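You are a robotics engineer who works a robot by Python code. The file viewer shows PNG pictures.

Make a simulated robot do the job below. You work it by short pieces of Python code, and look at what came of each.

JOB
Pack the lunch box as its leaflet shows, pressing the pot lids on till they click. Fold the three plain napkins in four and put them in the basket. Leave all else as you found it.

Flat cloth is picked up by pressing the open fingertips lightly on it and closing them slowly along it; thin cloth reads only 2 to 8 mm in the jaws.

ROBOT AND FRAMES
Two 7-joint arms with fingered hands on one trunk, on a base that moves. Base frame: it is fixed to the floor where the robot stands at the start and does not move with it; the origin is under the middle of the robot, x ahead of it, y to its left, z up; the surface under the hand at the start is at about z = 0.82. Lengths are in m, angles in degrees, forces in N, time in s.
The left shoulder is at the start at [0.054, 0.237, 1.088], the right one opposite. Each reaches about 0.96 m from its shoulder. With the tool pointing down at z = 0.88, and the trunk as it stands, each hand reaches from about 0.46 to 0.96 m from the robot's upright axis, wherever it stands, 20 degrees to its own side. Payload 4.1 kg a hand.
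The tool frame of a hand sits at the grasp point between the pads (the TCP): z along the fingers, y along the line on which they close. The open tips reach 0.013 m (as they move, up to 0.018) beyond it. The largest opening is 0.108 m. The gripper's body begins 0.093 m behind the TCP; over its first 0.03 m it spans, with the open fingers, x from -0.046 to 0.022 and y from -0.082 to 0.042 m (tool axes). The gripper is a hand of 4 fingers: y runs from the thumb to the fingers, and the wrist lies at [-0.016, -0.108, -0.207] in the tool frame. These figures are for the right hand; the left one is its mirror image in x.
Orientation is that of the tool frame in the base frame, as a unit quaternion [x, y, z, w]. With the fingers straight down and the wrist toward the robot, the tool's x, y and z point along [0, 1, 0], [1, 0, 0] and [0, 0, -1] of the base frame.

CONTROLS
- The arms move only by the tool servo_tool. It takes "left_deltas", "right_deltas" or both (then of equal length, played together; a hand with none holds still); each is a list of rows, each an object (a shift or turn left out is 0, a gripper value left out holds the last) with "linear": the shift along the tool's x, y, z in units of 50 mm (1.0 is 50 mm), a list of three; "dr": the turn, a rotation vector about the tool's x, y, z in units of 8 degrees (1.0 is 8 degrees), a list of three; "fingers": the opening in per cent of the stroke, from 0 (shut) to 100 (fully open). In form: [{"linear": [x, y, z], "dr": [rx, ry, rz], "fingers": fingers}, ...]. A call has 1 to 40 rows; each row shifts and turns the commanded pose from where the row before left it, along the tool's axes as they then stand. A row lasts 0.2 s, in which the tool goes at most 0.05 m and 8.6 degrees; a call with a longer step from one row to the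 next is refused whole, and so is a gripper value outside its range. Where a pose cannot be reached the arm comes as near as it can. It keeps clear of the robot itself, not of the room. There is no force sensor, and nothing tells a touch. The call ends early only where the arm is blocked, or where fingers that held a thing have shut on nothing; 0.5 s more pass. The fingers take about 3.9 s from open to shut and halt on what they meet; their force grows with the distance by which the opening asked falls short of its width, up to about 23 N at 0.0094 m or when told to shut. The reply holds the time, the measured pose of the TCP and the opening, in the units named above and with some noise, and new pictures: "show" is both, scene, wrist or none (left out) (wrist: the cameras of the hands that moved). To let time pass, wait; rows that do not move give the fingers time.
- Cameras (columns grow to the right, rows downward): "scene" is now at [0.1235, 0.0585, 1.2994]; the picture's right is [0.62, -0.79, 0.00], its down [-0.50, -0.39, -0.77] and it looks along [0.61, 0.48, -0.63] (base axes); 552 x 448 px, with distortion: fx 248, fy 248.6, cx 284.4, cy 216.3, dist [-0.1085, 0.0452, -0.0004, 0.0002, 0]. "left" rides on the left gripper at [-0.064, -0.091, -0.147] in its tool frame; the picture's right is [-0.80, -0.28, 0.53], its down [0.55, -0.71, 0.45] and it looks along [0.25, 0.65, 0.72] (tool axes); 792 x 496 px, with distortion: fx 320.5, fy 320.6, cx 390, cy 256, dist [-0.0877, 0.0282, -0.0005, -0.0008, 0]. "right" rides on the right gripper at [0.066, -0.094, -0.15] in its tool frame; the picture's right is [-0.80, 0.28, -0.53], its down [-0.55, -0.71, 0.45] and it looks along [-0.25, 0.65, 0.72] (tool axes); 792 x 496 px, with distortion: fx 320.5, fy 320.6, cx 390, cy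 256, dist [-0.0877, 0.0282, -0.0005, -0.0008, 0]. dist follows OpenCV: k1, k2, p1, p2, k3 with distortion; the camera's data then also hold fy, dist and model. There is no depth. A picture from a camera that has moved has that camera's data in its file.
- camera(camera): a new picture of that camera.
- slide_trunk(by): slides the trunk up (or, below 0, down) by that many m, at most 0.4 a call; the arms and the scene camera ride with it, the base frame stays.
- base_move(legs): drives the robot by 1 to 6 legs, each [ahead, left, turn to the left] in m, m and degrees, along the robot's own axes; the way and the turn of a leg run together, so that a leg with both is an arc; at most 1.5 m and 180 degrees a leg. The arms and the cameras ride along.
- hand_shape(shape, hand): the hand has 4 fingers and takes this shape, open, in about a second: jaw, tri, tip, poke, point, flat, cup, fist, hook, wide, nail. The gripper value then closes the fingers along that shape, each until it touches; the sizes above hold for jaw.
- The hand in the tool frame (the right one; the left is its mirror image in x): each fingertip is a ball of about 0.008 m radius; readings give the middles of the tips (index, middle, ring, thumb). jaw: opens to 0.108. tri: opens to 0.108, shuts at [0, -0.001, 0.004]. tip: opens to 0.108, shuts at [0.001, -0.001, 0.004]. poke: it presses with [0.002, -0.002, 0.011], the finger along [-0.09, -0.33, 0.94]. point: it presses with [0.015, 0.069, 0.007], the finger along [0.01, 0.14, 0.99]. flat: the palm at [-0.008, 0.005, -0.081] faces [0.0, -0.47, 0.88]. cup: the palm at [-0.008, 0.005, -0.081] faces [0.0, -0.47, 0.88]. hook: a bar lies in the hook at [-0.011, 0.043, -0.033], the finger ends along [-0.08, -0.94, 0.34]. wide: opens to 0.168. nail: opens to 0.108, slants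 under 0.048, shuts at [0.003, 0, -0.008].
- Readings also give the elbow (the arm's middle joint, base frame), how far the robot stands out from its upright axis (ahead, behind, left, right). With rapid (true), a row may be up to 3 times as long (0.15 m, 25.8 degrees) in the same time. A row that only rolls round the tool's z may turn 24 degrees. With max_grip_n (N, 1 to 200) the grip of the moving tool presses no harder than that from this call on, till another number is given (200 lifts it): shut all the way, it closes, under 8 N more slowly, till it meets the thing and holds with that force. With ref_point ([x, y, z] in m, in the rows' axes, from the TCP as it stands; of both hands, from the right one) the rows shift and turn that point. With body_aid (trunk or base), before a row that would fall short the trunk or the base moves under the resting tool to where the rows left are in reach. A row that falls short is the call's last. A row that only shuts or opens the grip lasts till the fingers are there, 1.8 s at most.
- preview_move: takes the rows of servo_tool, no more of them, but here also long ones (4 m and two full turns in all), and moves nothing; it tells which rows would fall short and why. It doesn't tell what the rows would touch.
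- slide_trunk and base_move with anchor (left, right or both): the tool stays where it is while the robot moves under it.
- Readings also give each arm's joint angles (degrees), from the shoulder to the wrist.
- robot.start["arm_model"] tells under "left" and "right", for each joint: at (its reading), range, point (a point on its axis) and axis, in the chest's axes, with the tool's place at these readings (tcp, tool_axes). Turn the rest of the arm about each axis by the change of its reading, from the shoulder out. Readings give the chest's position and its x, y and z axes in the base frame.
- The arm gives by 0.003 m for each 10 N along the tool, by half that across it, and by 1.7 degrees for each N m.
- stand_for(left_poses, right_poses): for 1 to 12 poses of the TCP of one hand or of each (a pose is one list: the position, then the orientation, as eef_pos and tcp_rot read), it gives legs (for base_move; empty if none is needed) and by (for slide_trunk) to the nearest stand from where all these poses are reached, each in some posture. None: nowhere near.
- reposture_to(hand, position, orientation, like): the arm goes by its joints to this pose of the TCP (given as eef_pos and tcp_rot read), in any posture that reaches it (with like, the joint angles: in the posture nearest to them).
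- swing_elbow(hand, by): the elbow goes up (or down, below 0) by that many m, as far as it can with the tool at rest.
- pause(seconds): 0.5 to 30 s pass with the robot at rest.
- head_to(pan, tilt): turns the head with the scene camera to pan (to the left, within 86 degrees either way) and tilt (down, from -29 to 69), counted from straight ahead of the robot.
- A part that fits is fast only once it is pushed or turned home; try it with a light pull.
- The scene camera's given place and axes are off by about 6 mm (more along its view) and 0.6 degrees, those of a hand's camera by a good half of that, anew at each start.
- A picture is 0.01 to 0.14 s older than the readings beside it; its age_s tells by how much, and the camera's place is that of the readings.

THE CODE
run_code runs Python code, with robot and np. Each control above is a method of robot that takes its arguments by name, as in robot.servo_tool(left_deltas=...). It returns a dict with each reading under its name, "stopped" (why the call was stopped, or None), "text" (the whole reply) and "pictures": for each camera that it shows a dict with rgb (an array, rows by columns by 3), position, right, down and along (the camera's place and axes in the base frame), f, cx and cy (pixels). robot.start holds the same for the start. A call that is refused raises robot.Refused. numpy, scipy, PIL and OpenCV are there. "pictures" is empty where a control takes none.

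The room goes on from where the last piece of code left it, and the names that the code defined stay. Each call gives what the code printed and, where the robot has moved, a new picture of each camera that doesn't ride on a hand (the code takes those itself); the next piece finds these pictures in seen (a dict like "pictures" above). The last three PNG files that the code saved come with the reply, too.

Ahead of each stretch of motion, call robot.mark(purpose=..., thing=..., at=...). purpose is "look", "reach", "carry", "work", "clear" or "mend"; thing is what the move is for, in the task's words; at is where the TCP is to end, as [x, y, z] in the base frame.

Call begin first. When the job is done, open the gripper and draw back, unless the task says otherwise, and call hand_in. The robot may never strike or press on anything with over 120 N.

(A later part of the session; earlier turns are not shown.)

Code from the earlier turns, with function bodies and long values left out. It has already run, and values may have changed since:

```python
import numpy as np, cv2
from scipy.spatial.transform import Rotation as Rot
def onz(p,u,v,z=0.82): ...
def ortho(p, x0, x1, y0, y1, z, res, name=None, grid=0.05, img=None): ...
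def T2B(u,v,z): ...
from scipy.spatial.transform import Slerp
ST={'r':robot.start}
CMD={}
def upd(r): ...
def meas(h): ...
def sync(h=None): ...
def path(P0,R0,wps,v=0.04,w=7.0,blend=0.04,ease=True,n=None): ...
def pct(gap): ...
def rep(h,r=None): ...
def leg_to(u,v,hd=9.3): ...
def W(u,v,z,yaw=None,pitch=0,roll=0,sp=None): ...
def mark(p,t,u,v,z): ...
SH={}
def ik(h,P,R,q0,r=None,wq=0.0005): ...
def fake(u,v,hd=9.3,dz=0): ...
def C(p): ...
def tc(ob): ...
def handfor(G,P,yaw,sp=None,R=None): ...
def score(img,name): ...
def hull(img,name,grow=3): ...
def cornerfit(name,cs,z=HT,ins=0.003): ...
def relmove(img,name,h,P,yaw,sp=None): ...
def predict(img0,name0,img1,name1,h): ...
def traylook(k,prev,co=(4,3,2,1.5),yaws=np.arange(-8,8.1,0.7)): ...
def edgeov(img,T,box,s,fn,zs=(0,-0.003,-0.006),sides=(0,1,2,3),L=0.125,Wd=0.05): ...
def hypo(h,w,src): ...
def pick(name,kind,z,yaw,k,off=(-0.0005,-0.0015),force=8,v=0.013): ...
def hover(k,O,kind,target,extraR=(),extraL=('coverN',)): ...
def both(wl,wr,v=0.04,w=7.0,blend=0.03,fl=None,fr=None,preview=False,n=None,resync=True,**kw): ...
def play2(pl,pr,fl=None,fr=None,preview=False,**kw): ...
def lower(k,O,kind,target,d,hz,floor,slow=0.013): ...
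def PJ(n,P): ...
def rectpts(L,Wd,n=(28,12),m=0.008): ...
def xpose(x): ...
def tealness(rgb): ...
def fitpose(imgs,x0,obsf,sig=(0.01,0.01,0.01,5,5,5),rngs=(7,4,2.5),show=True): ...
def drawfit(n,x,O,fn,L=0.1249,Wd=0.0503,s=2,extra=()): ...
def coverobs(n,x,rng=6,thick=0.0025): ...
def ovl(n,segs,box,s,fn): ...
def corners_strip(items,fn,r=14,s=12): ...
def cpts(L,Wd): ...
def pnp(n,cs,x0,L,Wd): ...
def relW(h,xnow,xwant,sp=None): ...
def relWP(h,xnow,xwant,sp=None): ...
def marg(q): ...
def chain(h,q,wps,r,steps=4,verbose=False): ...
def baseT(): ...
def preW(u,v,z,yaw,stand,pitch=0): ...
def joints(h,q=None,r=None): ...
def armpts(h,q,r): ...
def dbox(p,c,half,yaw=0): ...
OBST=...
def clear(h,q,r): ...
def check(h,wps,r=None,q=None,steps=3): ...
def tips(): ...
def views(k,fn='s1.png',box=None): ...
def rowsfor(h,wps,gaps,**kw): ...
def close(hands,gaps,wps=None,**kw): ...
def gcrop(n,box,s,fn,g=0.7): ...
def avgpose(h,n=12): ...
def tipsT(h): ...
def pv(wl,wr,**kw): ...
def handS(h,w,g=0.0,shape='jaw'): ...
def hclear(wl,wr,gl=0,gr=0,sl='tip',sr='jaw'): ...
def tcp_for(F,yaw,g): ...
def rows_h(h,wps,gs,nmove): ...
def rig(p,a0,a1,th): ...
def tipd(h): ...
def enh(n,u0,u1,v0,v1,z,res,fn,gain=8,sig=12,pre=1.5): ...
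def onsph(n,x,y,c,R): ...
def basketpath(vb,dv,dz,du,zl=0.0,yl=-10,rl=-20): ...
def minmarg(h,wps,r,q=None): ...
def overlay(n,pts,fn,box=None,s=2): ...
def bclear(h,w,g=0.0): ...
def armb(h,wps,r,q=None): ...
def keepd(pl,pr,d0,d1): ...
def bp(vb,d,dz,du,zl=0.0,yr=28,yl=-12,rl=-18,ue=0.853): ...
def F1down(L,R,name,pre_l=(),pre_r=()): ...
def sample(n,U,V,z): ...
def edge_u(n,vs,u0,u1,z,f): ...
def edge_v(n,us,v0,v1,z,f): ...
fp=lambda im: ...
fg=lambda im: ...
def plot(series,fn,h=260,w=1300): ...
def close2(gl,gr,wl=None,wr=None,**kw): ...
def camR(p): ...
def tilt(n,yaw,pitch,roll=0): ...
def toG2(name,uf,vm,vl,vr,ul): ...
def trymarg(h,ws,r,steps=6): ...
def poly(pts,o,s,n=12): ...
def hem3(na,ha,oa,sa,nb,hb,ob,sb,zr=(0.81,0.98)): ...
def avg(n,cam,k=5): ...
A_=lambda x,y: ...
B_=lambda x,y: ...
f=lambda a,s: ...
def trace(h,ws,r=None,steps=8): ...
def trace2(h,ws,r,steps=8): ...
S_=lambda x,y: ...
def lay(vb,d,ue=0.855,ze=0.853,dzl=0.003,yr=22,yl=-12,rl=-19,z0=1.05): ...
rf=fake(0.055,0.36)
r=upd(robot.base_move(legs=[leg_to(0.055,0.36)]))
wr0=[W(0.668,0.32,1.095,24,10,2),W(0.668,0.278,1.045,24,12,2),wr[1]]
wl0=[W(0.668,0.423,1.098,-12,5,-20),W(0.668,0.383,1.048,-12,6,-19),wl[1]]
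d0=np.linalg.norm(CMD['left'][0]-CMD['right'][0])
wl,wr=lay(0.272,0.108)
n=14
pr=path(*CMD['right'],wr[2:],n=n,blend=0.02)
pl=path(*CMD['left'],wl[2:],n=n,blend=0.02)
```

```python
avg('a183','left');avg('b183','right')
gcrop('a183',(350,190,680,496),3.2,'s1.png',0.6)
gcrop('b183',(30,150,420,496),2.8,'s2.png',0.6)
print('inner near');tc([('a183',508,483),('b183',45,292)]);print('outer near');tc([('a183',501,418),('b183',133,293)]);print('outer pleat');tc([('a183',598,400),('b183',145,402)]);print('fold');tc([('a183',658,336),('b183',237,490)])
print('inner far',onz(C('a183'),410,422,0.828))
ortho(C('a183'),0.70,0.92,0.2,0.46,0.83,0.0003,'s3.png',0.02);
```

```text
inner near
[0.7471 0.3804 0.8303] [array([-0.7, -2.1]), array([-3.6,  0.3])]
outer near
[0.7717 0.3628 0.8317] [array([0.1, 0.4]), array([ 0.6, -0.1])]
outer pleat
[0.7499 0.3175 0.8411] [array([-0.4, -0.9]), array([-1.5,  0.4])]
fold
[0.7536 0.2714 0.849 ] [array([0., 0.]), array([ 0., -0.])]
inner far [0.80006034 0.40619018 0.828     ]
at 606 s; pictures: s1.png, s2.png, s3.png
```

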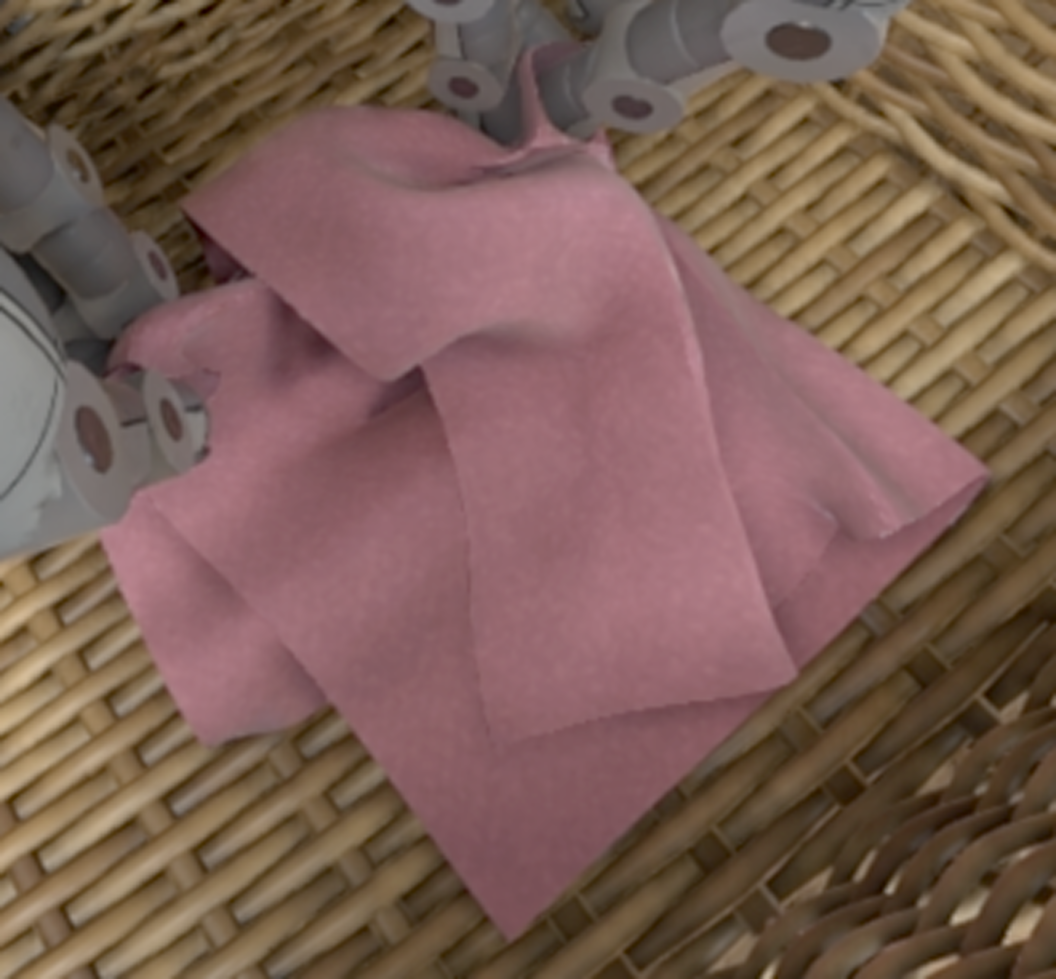

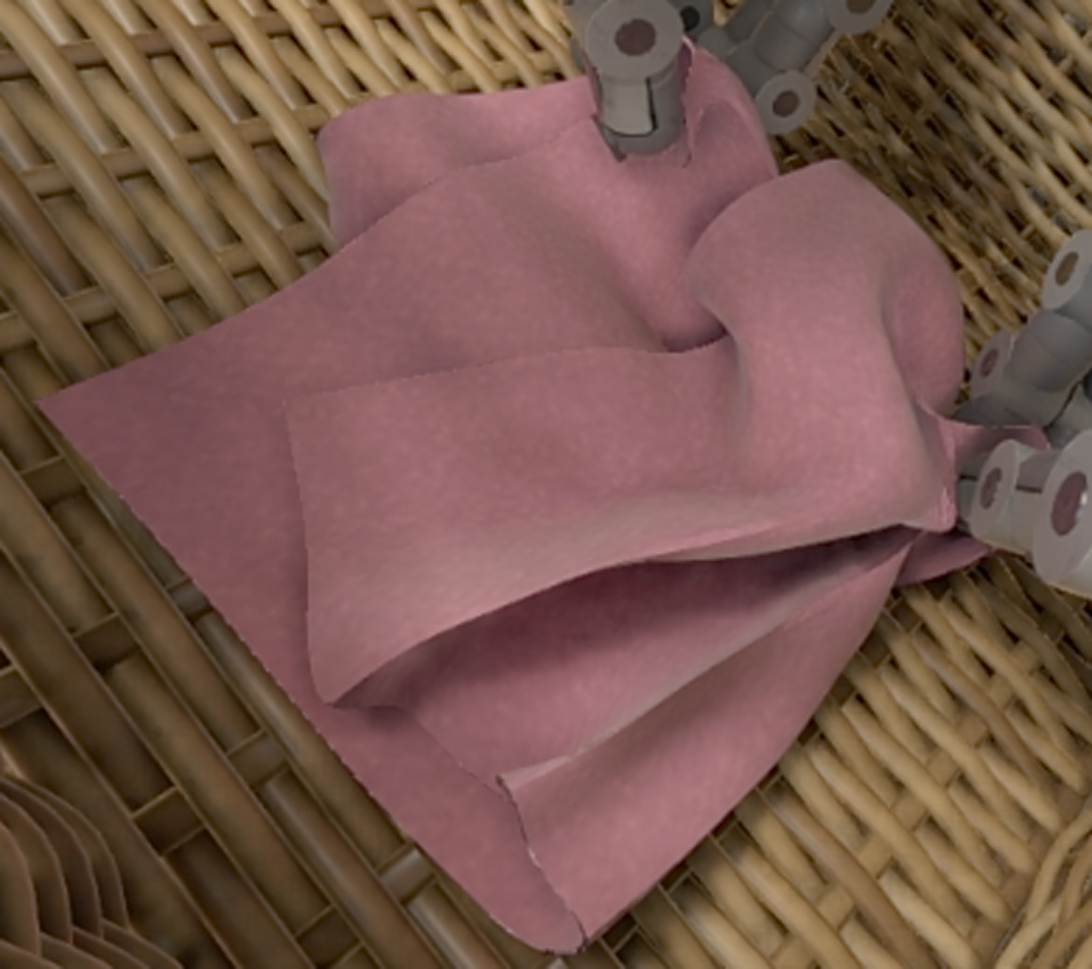

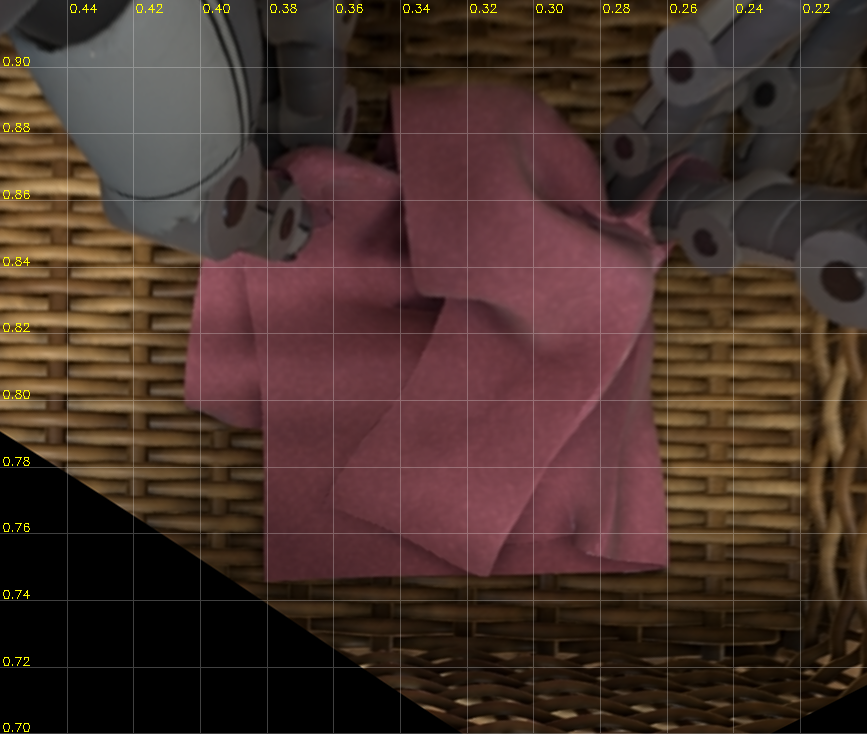

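```python
mark('clear','pink napkin',0.79,0.27,1.0)
wl1=[W(0.845,0.382,0.853,-12,-10,-19)]; wr1=[W(0.858,0.272,0.853,22,4,2)]
print(bclear('left',wl1[0],0.026),bclear('right',wr1[0],0.026))
close2([0.012,0.02,0.026,0.026],[0.012,0.02,0.026,0.026],wl1,wr1)
wl2=[W(0.843,0.392,0.885,-12,-8,-19,sp=0.012),W(0.82,0.41,0.94,-12,0,-19),W(0.79,0.42,0.995,-10,4,-16)]
wr2=[W(0.854,0.27,0.885,22,4,2,sp=0.012),W(0.825,0.268,0.94,20,8,2),W(0.79,0.255,0.995,16,8,2)]
sync(); n=10
pr=path(*CMD['right'],wr2,n=n,blend=0.02); pl=path(*CMD['left'],wl2,n=n,blend=0.02)
print(min(hclear(a,b,0.026,0.026,'jaw','jaw')[0] for a,b in zip(pl,pr)),[bclear('left',a,0.026)[0] for a in pl],[bclear('right',a,0.026)[0] for a in pr])
play2(pl,pr)
views(184,'s3.png');avg('a184','left');avg('b184','right')
ortho(C('a184'),0.70,0.92,0.2,0.46,0.83,0.0003,'s1.png',0.02,img=(255*(SH['a184']['rgb']/255)**0.6).astype(np.uint8))
ortho(C('b184'),0.70,0.92,0.2,0.46,0.83,0.0003,'s2.png',0.02,img=(255*(SH['b184']['rgb']/255)**0.6).astype(np.uint8));
```

```text
(0.007, 22, 0.082) (0.001, 22, 0.11)
left t 608.1 T [0.8462 0.3849 0.854 ] err mm [1.2 2.9 1. ] rot err [ 0.1 -0.2  0. ] gap 0.0245 q [87.8, 36.9, -87.1, 74.6, 89.8, -45.2, 50.3] elbow [0.52 0.69 1.12] stopped None
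right t 608.1 T [0.8594 0.2711 0.8535] err mm [ 1.4 -0.9  0.5] rot err [ 0.1  0.1 -0.1] gap 0.0262 q [86.5, 43.0, -87.5, 62.9, -91.2, 39.0, -159.1] elbow [ 0.5  -0.01  1.12] stopped None
0.053 [0.008, 0.009, 0.012, 0.016, 0.021, 0.034, 0.049, 0.062, 0.06, 0.061] [0.001, 0.004, 0.006, 0.011, 0.018, 0.028, 0.029, 0.028, 0.035, 0.043]
left t 610.7 T [0.7902 0.4213 0.9953] err mm [0.2 1.3 0.3] rot err [-0.1  0.3  0.1] gap 0.0246 q [96.4, 55.2, -87.4, 104.5, 68.1, -48.7, 79.2] elbow [0.47 0.78 1.2 ] stopped None
right t 610.7 T [0.7897 0.2549 0.9945] err mm [-0.3 -0.1 -0.5] rot err [ 0.1 -0.4 -0.2] gap 0.0262 q [100.8, 57.0, -88.7, 86.0, -99.0, 48.0, -135.8] elbow [ 0.46 -0.06  1.23] stopped None
at 611 s; pictures: scene, s3.png, s1.png, s2.png
```

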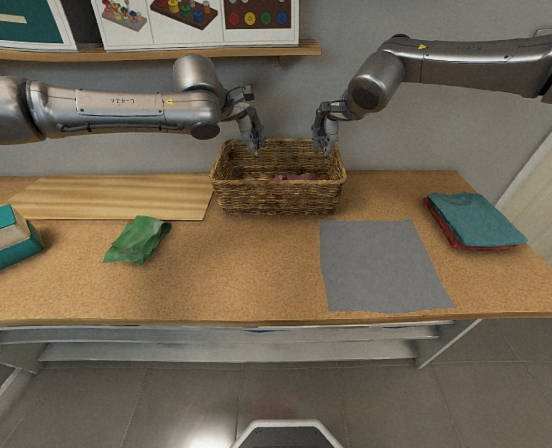

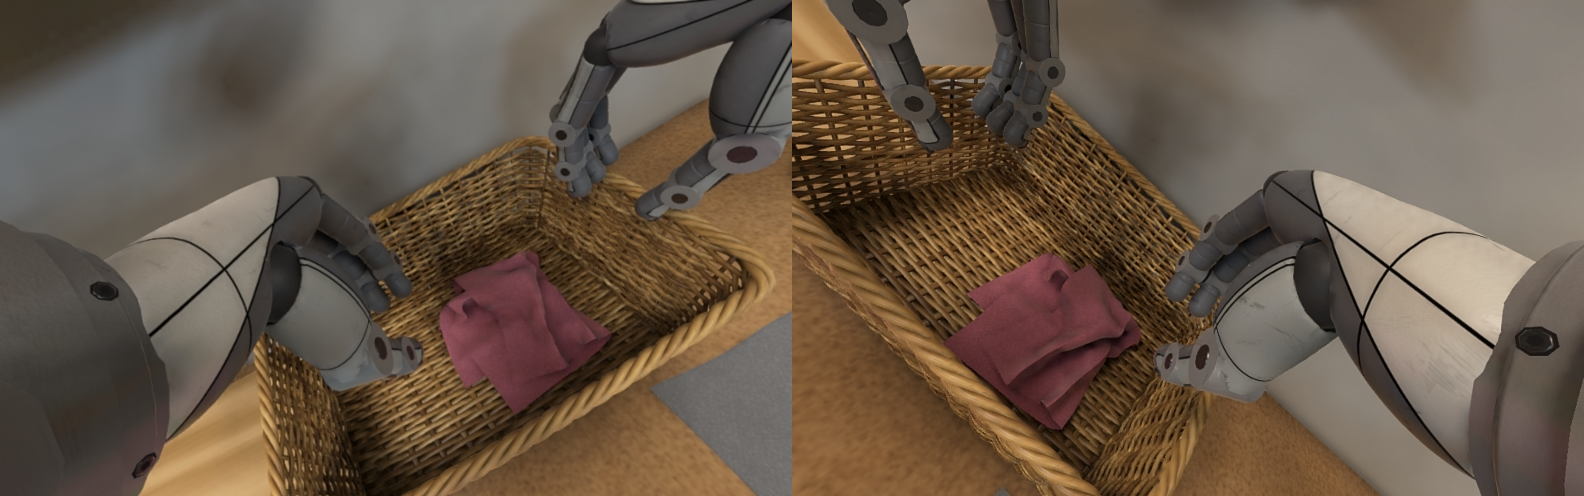

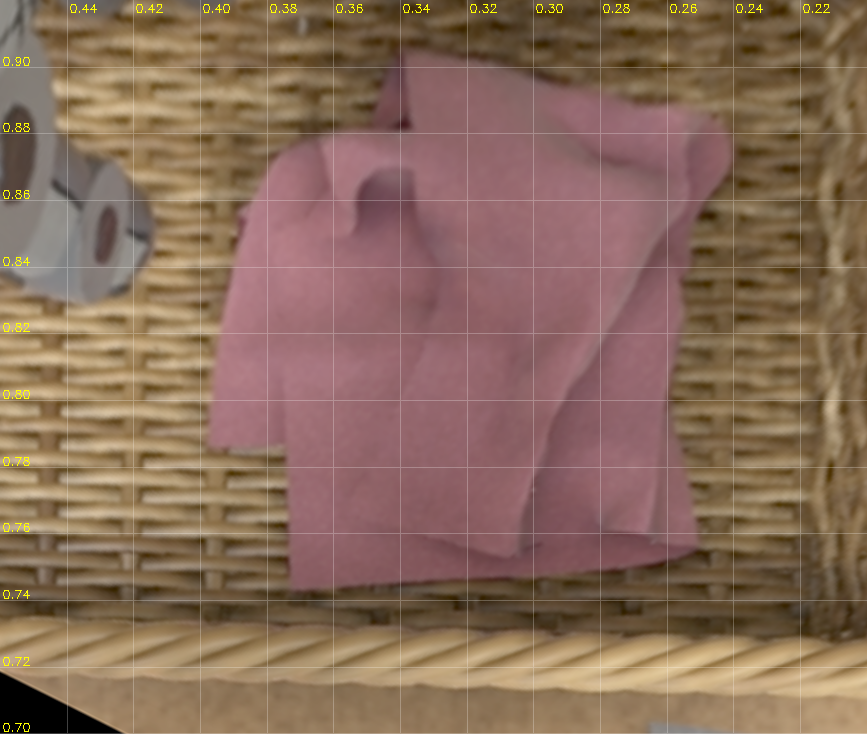

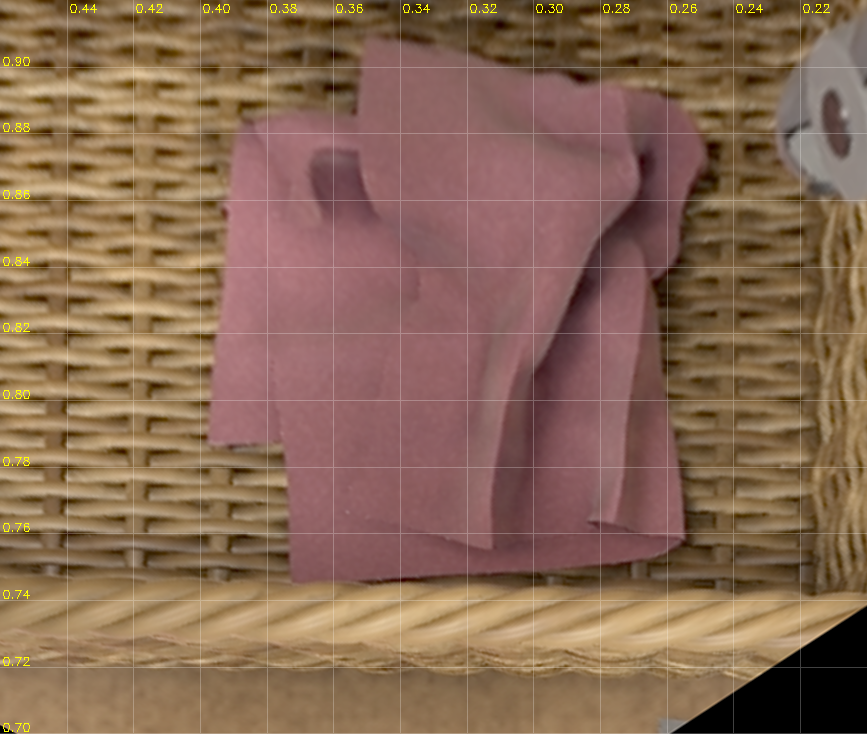

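```python
def trace3(h,ws,su,sv,dz=0,steps=8,start=None,q=None):
    r=fake(su,sv,dz=dz); b0=baseT(); q=np.array(ST['r'][h+'_joint angles']) if q is None else np.array(q,float)
    prev=start or (meas(h)[0]+T2B(su-b0[0],sv-b0[1],dz),meas(h)[1]); out=[]
    for w in ws:
        m=99;em=0
        for t in np.linspace(0,1,steps+1)[1:]:
            P=prev[0]+(w[0]-prev[0])*t; R=Slerp([0,1],Rot.concatenate([prev[1],w[1]]))(t)
            q,e=ik(h,P,R,q,r); m=min(m,marg(q));em=max(em,e)
        prev=w; cl=clear(h,q,r); J,_=joints(h,q,r)
        out.append((round(m),round(float(em),2),q.round().astype(int).tolist(),J[3].round(2).tolist(),{k:round(float(v),3) for k,v in cl.items() if v<0.06}))
    return out
for su,sv in [(-0.052,0.30),(-0.03,0.29)]:
    print(su,sv)
    for o_ in trace3('right',[W(0.46,0.1375,0.832,-85,1),W(0.44,0.2,0.97,-85,-10),W(0.43,0.40,0.97,-85,-30),W(0.403,0.24,0.838,-85,-35)],su,sv):print('  R',o_)
    for o_ in trace3('left',[W(0.67,0.1375,0.832,-82,1),W(0.65,0.2,0.97,-82,-10),W(0.64,0.40,0.97,-82,-30),W(0.613,0.24,0.838,-82,-35)],su,sv):print('  L',o_)
print(hclear(W(0.67,0.1375,0.832,-82,1),W(0.46,0.1375,0.832,-85,1),0.07,0.07,'jaw','jaw'),bclear('left',W(0.67,0.1375,0.832,-82,1),0.07),bclear('left',W(0.64,0.40,0.97,-82,-30)),bclear('left',W(0.613,0.24,0.838,-82,-35)))
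print(OBST)
```

```text
-0.052 0.3
  R (11, 0.0, [95, 42, -97, 103, -94, 104, -17], [0.4, -0.05, 1.17], {})
  R (8, 0.0, [104, 46, -85, 104, -79, 107, -19], [0.38, -0.06, 1.24], {})
  R (9, 0.0, [104, 28, -78, 90, -75, 94, -12], [0.41, 0.06, 1.21], {})
  R (23, 0.0, [86, 50, -83, 115, -89, 81, -13], [0.37, -0.12, 1.13], {})
  L (36, 0.0, [87, 13, -73, 55, 105, -53, -30], [0.42, 0.48, 1.07], {'basket': 0.009})
  L (38, 0.0, [99, 23, -74, 64, 109, -69, -22], [0.42, 0.52, 1.17], {})
  L (32, 0.0, [99, 39, -81, 77, 108, -83, -25], [0.4, 0.62, 1.2], {})
  L (33, 0.0, [96, 15, -87, 64, 101, -77, -15], [0.42, 0.47, 1.13], {'basket': 0.052})
-0.03 0.29
  R (10, 0.0, [95, 41, -97, 106, -93, 105, -13], [0.42, -0.06, 1.17], {})
  R (8, 0.0, [105, 45, -84, 107, -78, 107, -15], [0.4, -0.06, 1.24], {})
  R (9, 0.0, [104, 26, -77, 92, -75, 94, -9], [0.43, 0.06, 1.21], {})
  R (23, 0.0, [86, 49, -83, 118, -90, 81, -9], [0.4, -0.12, 1.13], {})
  L (41, 0.0, [87, 18, -77, 66, 104, -49, -24], [0.44, 0.5, 1.08], {'basket': 0.009})
  L (43, 0.0, [99, 27, -76, 73, 109, -66, -17], [0.44, 0.54, 1.18], {})
  L (34, 0.0, [100, 43, -83, 84, 109, -81, -22], [0.41, 0.63, 1.21], {})
  L (35, 0.0, [96, 19, -89, 74, 102, -75, -10], [0.44, 0.49, 1.14], {'basket': 0.052})
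(0.023, 0, 0) (-0.004, 5, 0.154) (0.021, 23, 0.095) (0.036, 6, 0.166)
{'box': ((0.544, 1.105, 0.87), (0.126, 0.053, 0.052), -44), 'handle': ((0.544, 1.105, 0.93), (0.045, 0.008, 0.012), -44), 'shelf': ((0.885, 0.785, 1.21), (0.078, 0.52, 0.015), 0), 'leaflets': ((0.9, 0.785, 1.35), (0.06, 0.47, 0.13), 0), 'table': ((0.687, 0.63, 0.8), (0.27, 0.92, 0.0175), 0), 'basket': ((0.8235, 0.3735, 0.885), (0.124, 0.18, 0.066), 0)}
at 611 s; pictures: none, as the robot has not moved
```

```python
mark('reach','grey napkin',0.566,0.1375,0.87)
r=upd(robot.base_move(legs=[leg_to(-0.052,0.17)])); sync(); print(baseT(), r['stopped']); rep('left');rep('right')
views(185,'s3.png');avg('s185','scene');avg('a185','left');avg('b185','right')
ortho(C('s185'),0.38,0.75,-0.06,0.33,0.8185,0.0005,'s1.png',0.02)
ortho(C('a185'),0.38,0.75,-0.06,0.33,0.8185,0.0005,'s2.png',0.02);
```

```text
(np.float64(-0.05760725632577681), np.float64(0.16305276452307163), 0.3999999999999986) None
left t 613.1 T [0.6803 0.2297 0.9952] err mm [0. 0. 0.] rot err [0. 0. 0.] gap 0.0246 q [96.4, 55.2, -87.4, 104.4, 68.2, -48.7, 79.0] elbow [0.36 0.59 1.2 ] stopped None
right t 613.1 T [0.6796 0.0634 0.9939] err mm [0. 0. 0.] rot err [0. 0. 0.] gap 0.0262 q [100.7, 57.0, -88.7, 86.0, -98.8, 48.1, -136.0] elbow [ 0.35 -0.26  1.23] stopped None
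at 613 s; pictures: scene, s3.png, s1.png, s2.png
```

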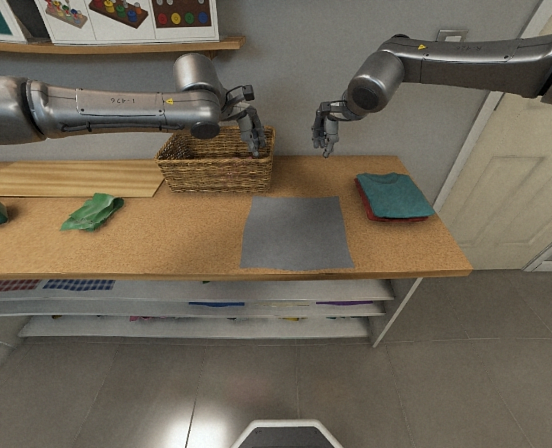

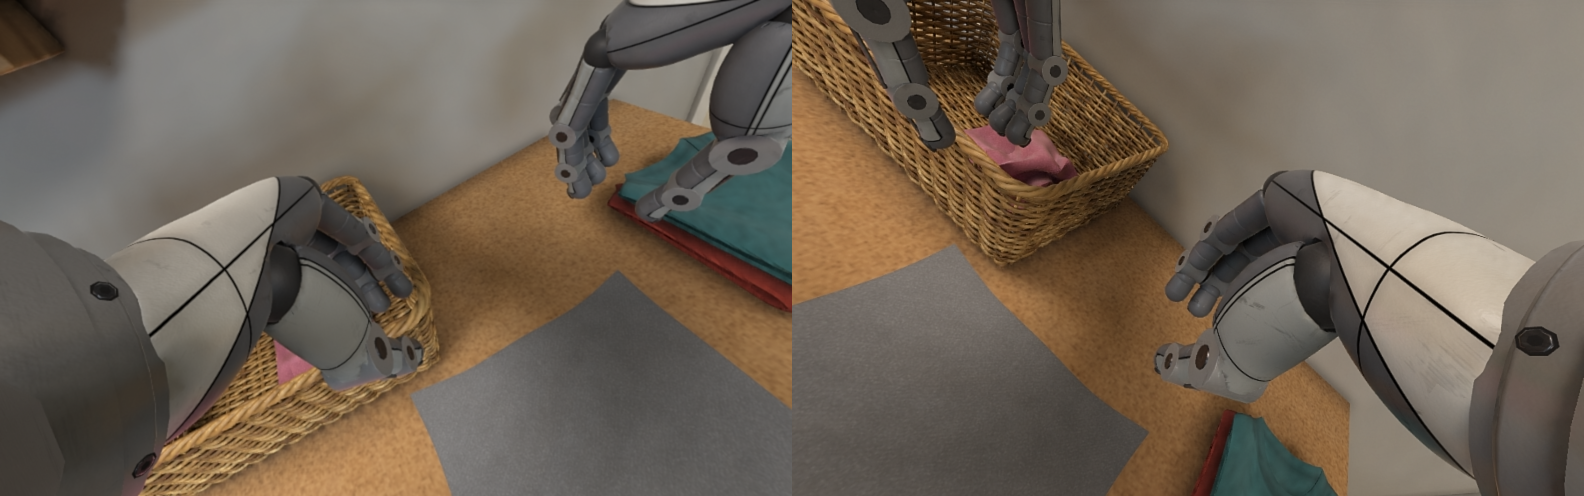

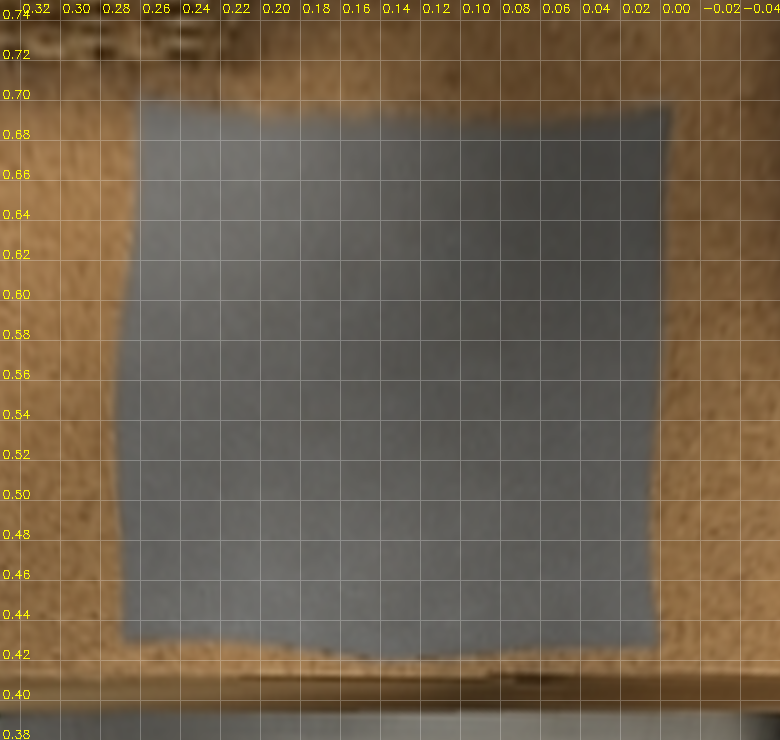

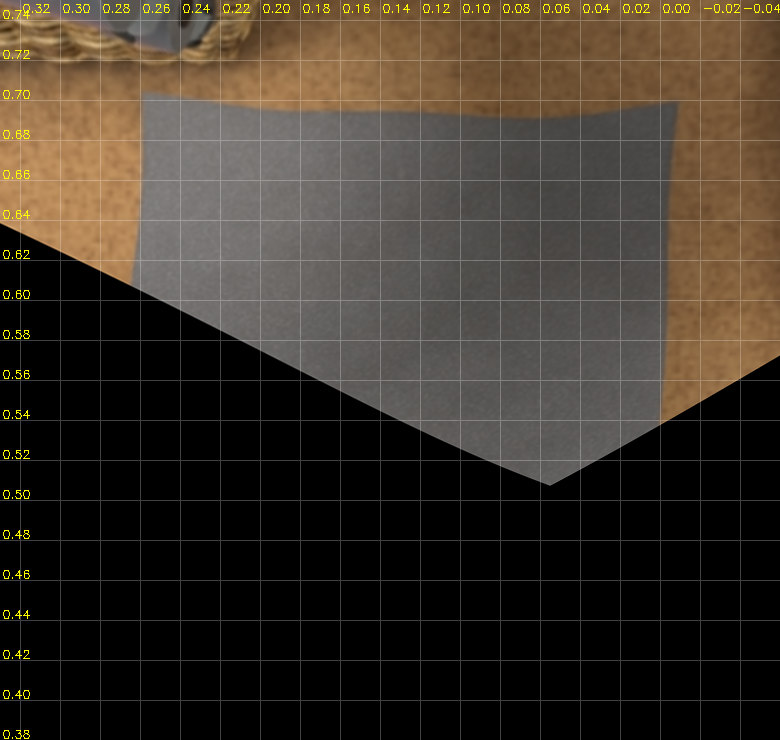

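```python
L=(0.566,0.241);R=(0.562,0.029)
wl=[W(0.60,0.238,0.965,-5,3,-6),W(*L,0.868,-2,1.2),W(*L,0.846,-2,1.2,sp=0.012),W(*L,0.831,-2,1.2,sp=0.005)]
wr=[W(0.60,0.04,0.96,8,4,0),W(*R,0.868,2,0.6),W(*R,0.846,2,0.6,sp=0.012),W(*R,0.831,2,0.6,sp=0.005)]
sync(); n=max(len(path(*CMD['left'],wl,v=0.035,blend=0.03)),len(path(*CMD['right'],wr,v=0.035,blend=0.03)))
pl=path(*CMD['left'],wl,v=0.035,blend=0.03,n=n);pr=path(*CMD['right'],wr,v=0.035,blend=0.03,n=n)
hc=min(hclear(a,b,0.07,0.07,'jaw','jaw')[0] for a,b in zip(pl,pr)); bc=[bclear('left',a,0.07)[0] for a in pl]; print(hc,bc); assert hc>0.01 and min(bc)>0.01
mark('reach','grey napkin',0.564,0.135,0.831)
play2(pl,pr,pct(0.07),pct(0.07)); print(tipsT('left'));print(tipsT('right'))
views(186,'s3.png')
```

```text
0.035 [0.02, 0.023, 0.034, 0.042, 0.048, 0.064, 0.069, 0.071, 0.072, 0.073, 0.073, 0.074]
left t 616.0 T [0.5654 0.2404 0.8332] err mm [-0.6 -0.6  2.2] rot err [-0.2  0.3 -0. ] gap 0.0696 q [88.0, 50.0, -98.4, 123.3, 42.1, -70.5, 104.8] elbow [0.38 0.58 1.14] stopped None
right t 616.0 T [0.5616 0.0283 0.8331] err mm [-0.4 -0.7  2.1] rot err [ 0.1 -0.   0.3] gap 0.069 q [94.2, 57.7, -96.0, 109.3, -121.9, 59.0, -96.9] elbow [ 0.35 -0.27  1.19] stopped None
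[[0.608  0.2291 0.8302]
 [0.6077 0.249  0.8302]
 [0.6092 0.2659 0.833 ]
 [0.523  0.2472 0.8291]]
[[0.6036 0.0389 0.8298]
 [0.6048 0.0198 0.8296]
 [0.6054 0.0028 0.8329]
 [0.5193 0.0215 0.8294]]
at 616 s; pictures: scene, s3.png
```

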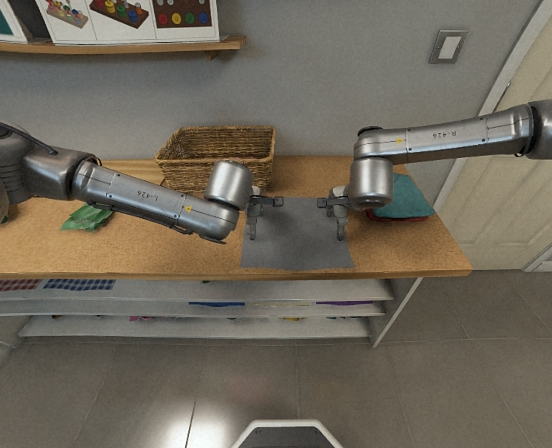

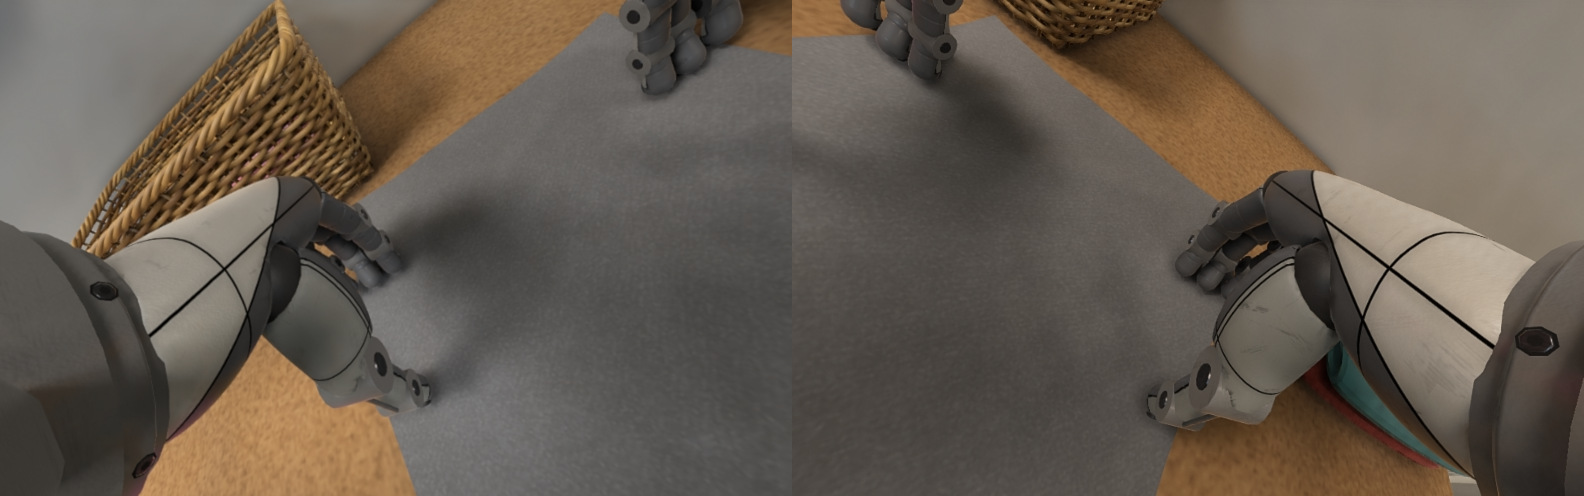

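```python
mark('work','grey napkin',0.564,0.135,0.831)
g=[0.07,0.066,0.062,0.058,0.054,0.05,0.046,0.042,0.038]
close2(g,g,[W(*L,0.831,-2,0.5)]+[W(*L,0.83101,-2,0.5,sp=1e-6)],None)
print(tipsT('left'));print(tipsT('right'))
views(187,'s3.png');avg('s187','scene')
ortho(C('s187'),0.38,0.75,-0.06,0.33,0.8185,0.0005,'s1.png',0.02);
```

```text
left t 621.1 T [0.5654 0.2405 0.8331] err mm [-0.6 -0.5  2.1] rot err [-0.2  0.  -0. ] gap 0.0406 q [88.1, 50.1, -98.3, 123.2, 42.6, -70.3, 104.5] elbow [0.37 0.58 1.14] stopped None
right t 621.1 T [0.5621 0.0285 0.8327] err mm [ 0.1 -0.5  1.7] rot err [ 0.  -0.1 -0.1] gap 0.03 q [94.2, 57.5, -95.9, 109.3, -122.1, 59.4, -96.3] elbow [ 0.35 -0.27  1.19] stopped None
[[0.5908 0.2307 0.8284]
 [0.5926 0.2494 0.8293]
 [0.5939 0.2662 0.8328]
 [0.5361 0.2438 0.8291]]
[[0.5835 0.0366 0.8289]
 [0.5858 0.0193 0.8284]
 [0.5825 0.0026 0.8321]
 [0.5451 0.0274 0.8302]]
at 622 s; pictures: scene, s3.png, s1.png
```

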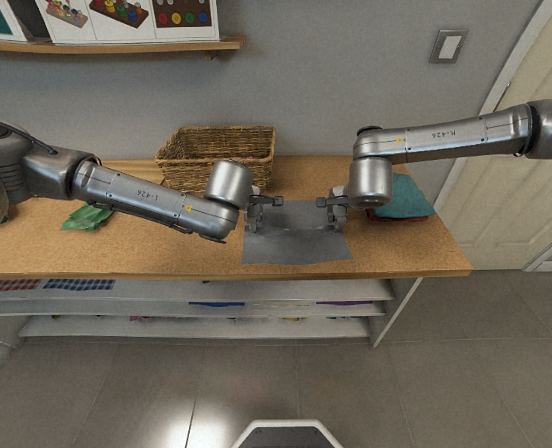

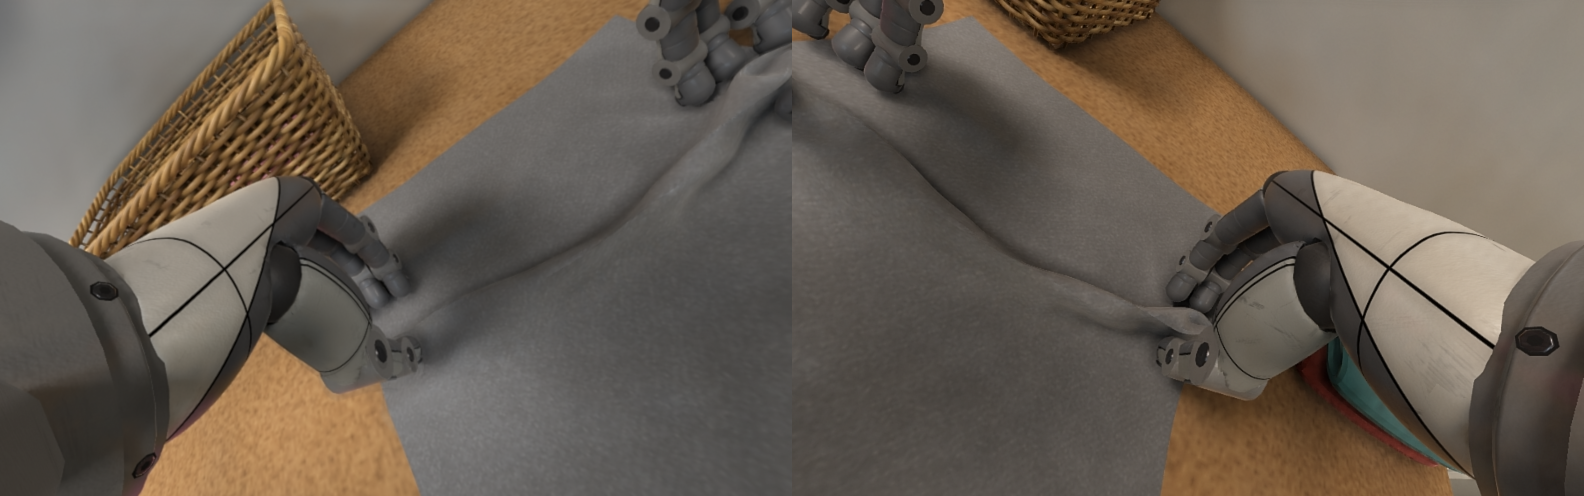

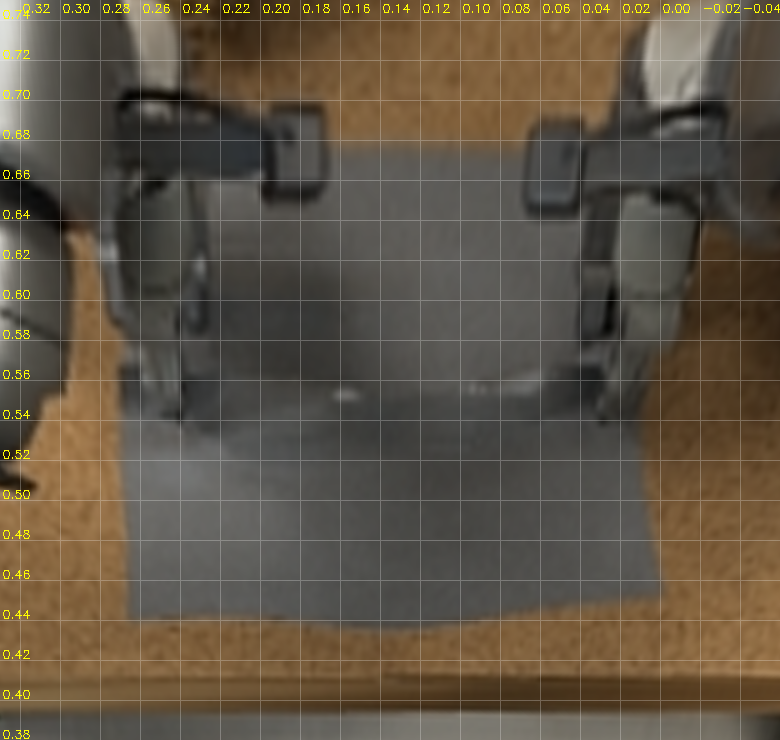

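```python
gl=[0.036,0.032,0.028,0.024,0.02,0.016,0.012,0.008,0.004,0,0]; gr=[0.03,0.027,0.024,0.021,0.018,0.015,0.012,0.008,0.004,0,0]
close2(gl,gr)
print(tipd('left'));print(tipd('right'))
views(188,'s3.png');avg('s188','scene')
ortho(C('s188'),0.38,0.75,-0.06,0.33,0.8185,0.0005,'s1.png',0.02);
```

```text
left t 625.7 T [0.5654 0.2404 0.8328] err mm [-0.6 -0.6  1.8] rot err [-0.2 -0.2 -0. ] gap 0.0053 q [88.0, 50.1, -98.3, 123.2, 42.5, -70.3, 104.6] elbow [0.37 0.58 1.14] stopped None
right t 625.7 T [0.5615 0.0281 0.8325] err mm [-0.5 -0.9  1.5] rot err [ 0.1 -0.  -0.2] gap 0.0097 q [94.2, 57.6, -96.0, 109.3, -122.1, 59.4, -96.3] elbow [ 0.35 -0.27  1.19] stopped None
(array([[0.5742, 0.2316, 0.8282],
       [0.5709, 0.2495, 0.8324],
       [0.5724, 0.2674, 0.833 ],
       [0.5664, 0.2375, 0.8339]]), array([0.0113, 0.0129]))
(array([[0.5734, 0.0375, 0.8295],
       [0.5726, 0.0187, 0.8294],
       [0.5712, 0.0011, 0.8328],
       [0.5609, 0.0315, 0.8334]]), array([0.0144, 0.0178]))
at 626 s; pictures: scene, s3.png, s1.png
```

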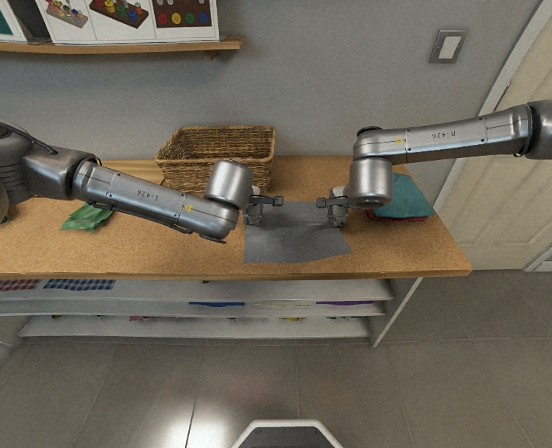

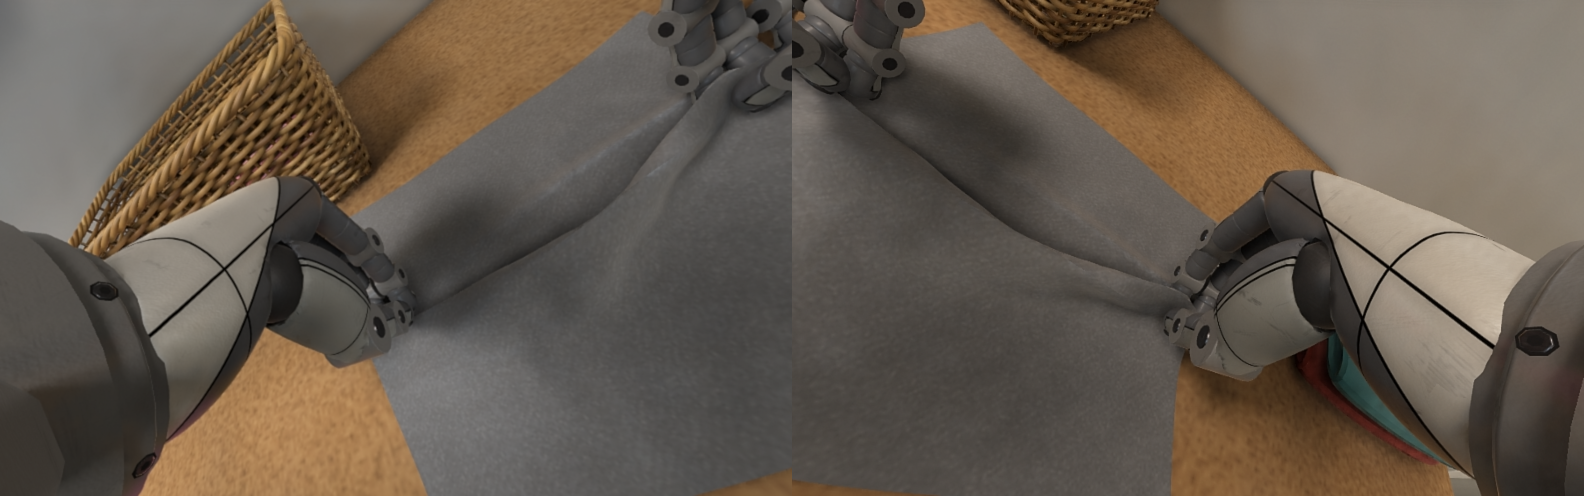

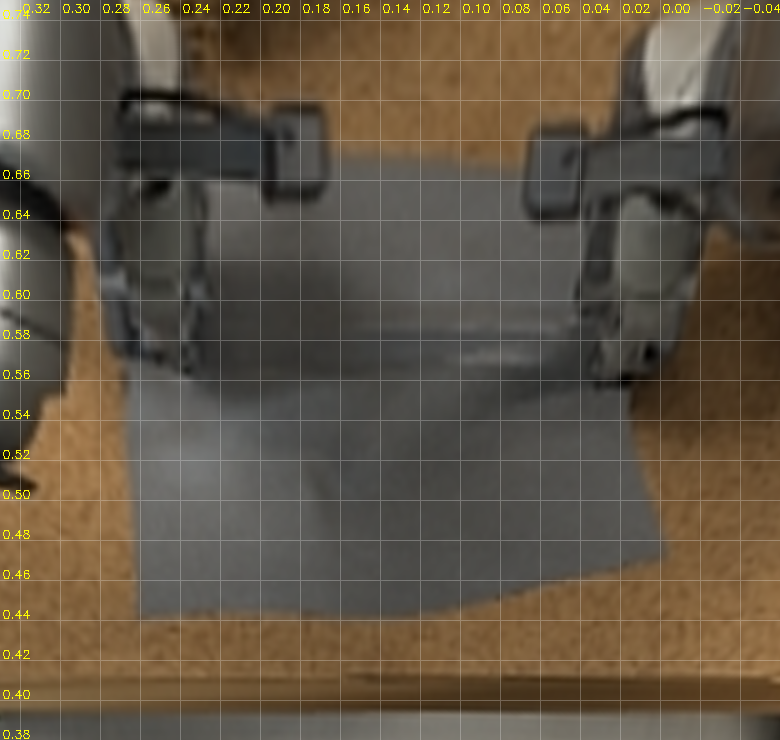

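```python
mark('mend','grey napkin',0.566,0.241,0.831)
wl=[W(0.567,0.241,0.8325,-2,-5),W(0.574,0.241,0.8345,-2,-6)]
close(['left'],[0.012,0.018,0.024,0.03,0.036,0.042,0.046],wps={'left':wl})
print(tipsT('left'))
views(189,'s3.png');avg('s189','scene')
ortho(C('s189'),0.38,0.75,-0.06,0.33,0.8185,0.0005,'s1.png',0.02);
```

```text
left t 627.7 T [0.5732 0.2398 0.8361] err mm [-0.8 -1.2  1.6] rot err [-0.2 -0.2  0.3] gap 0.0459 q [90.6, 49.3, -97.6, 118.7, 53.7, -66.8, 98.6] elbow [0.38 0.57 1.16] stopped None
[[0.6074 0.2302 0.8297]
 [0.603  0.2489 0.8288]
 [0.6033 0.2665 0.8336]
 [0.5435 0.2425 0.8366]]
at 628 s; pictures: scene, s3.png, s1.png
```

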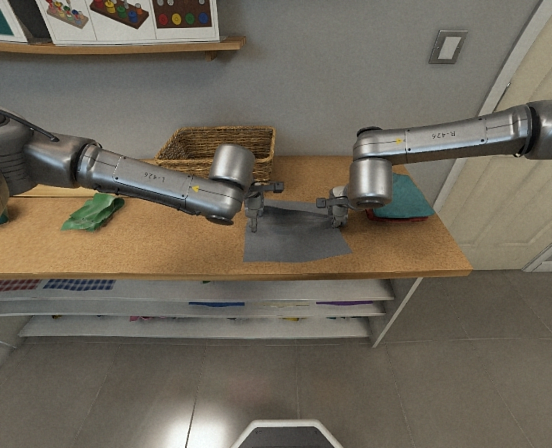

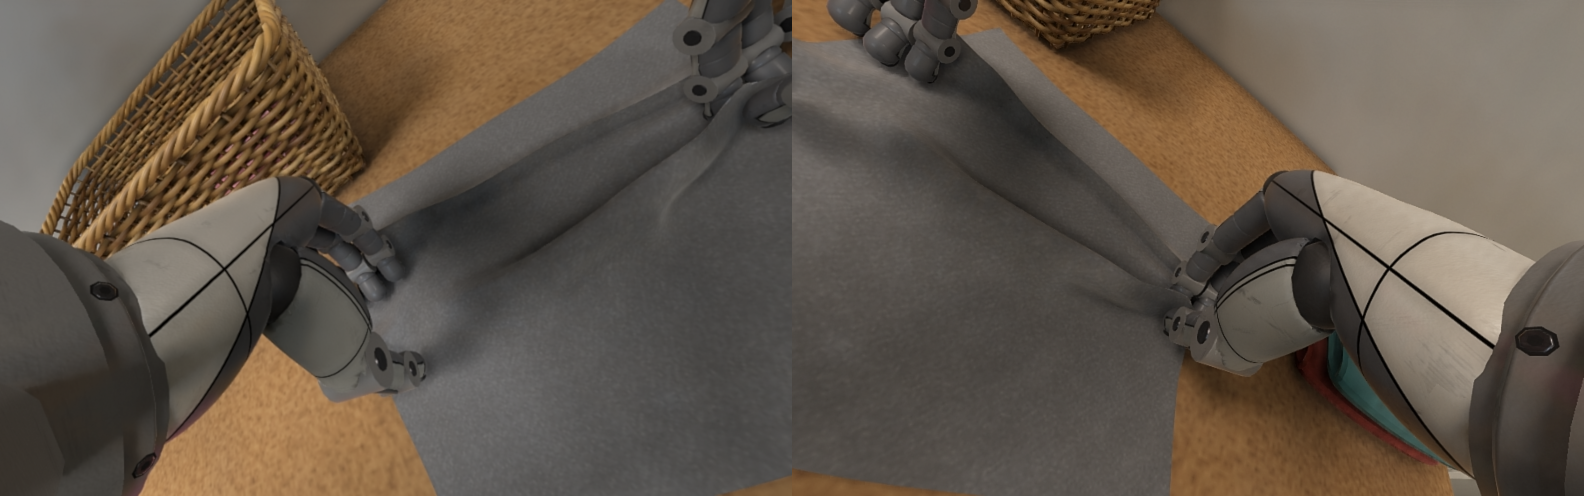

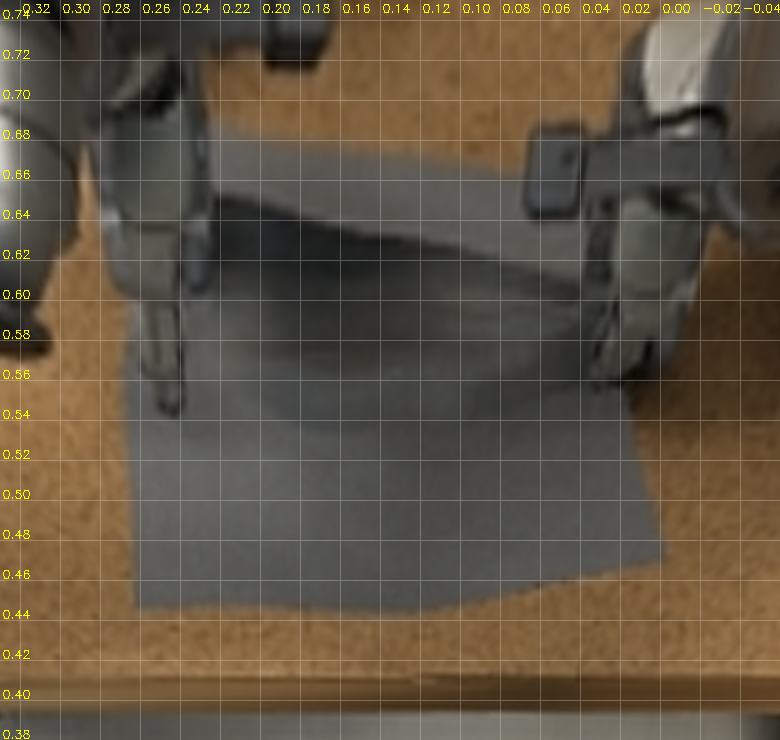

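```python
L=(0.58,0.241)
close(['left'],[0.05,0.056,0.06,0.06,0.06],wps={'left':[W(0.576,0.241,0.838,-2,-2),W(*L,0.836,-2,0.4),W(*L,0.8308,-2,0.4)]})
print(tipsT('left'))
mark('work','grey napkin',0.58,0.241,0.831)
close(['left'],[0.056,0.052,0.048,0.044,0.04])
print(tipsT('left'))
views(190,'s3.png');avg('s190','scene')
ortho(C('s190'),0.38,0.75,-0.06,0.33,0.8185,0.0005,'s1.png',0.02); gcrop('a190',(320,200,620,420),3.3,'s2.png',0.7)
```

```text
left t 629.3 T [0.5793 0.2402 0.8332] err mm [-0.7 -0.8  2.4] rot err [ 0.1 -0.1  0.1] gap 0.0602 q [88.5, 49.4, -98.5, 120.5, 43.7, -68.9, 103.1] elbow [0.38 0.57 1.14] stopped None
[[0.617  0.2296 0.8295]
 [0.6175 0.2498 0.8294]
 [0.6183 0.2659 0.8337]
 [0.5418 0.2459 0.8301]]
left t 631.6 T [0.5795 0.24   0.8324] err mm [-0.5 -1.   1.6] rot err [ 0.1 -0.1  0.1] gap 0.0357 q [88.4, 49.3, -98.5, 120.5, 43.5, -68.9, 103.1] elbow [0.38 0.57 1.14] stopped None
[[0.602  0.2318 0.8302]
 [0.6067 0.2494 0.8289]
 [0.6039 0.2668 0.8322]
 [0.5633 0.2407 0.8318]]
at 632 s; pictures: scene, s3.png, s1.png, s2.png
```

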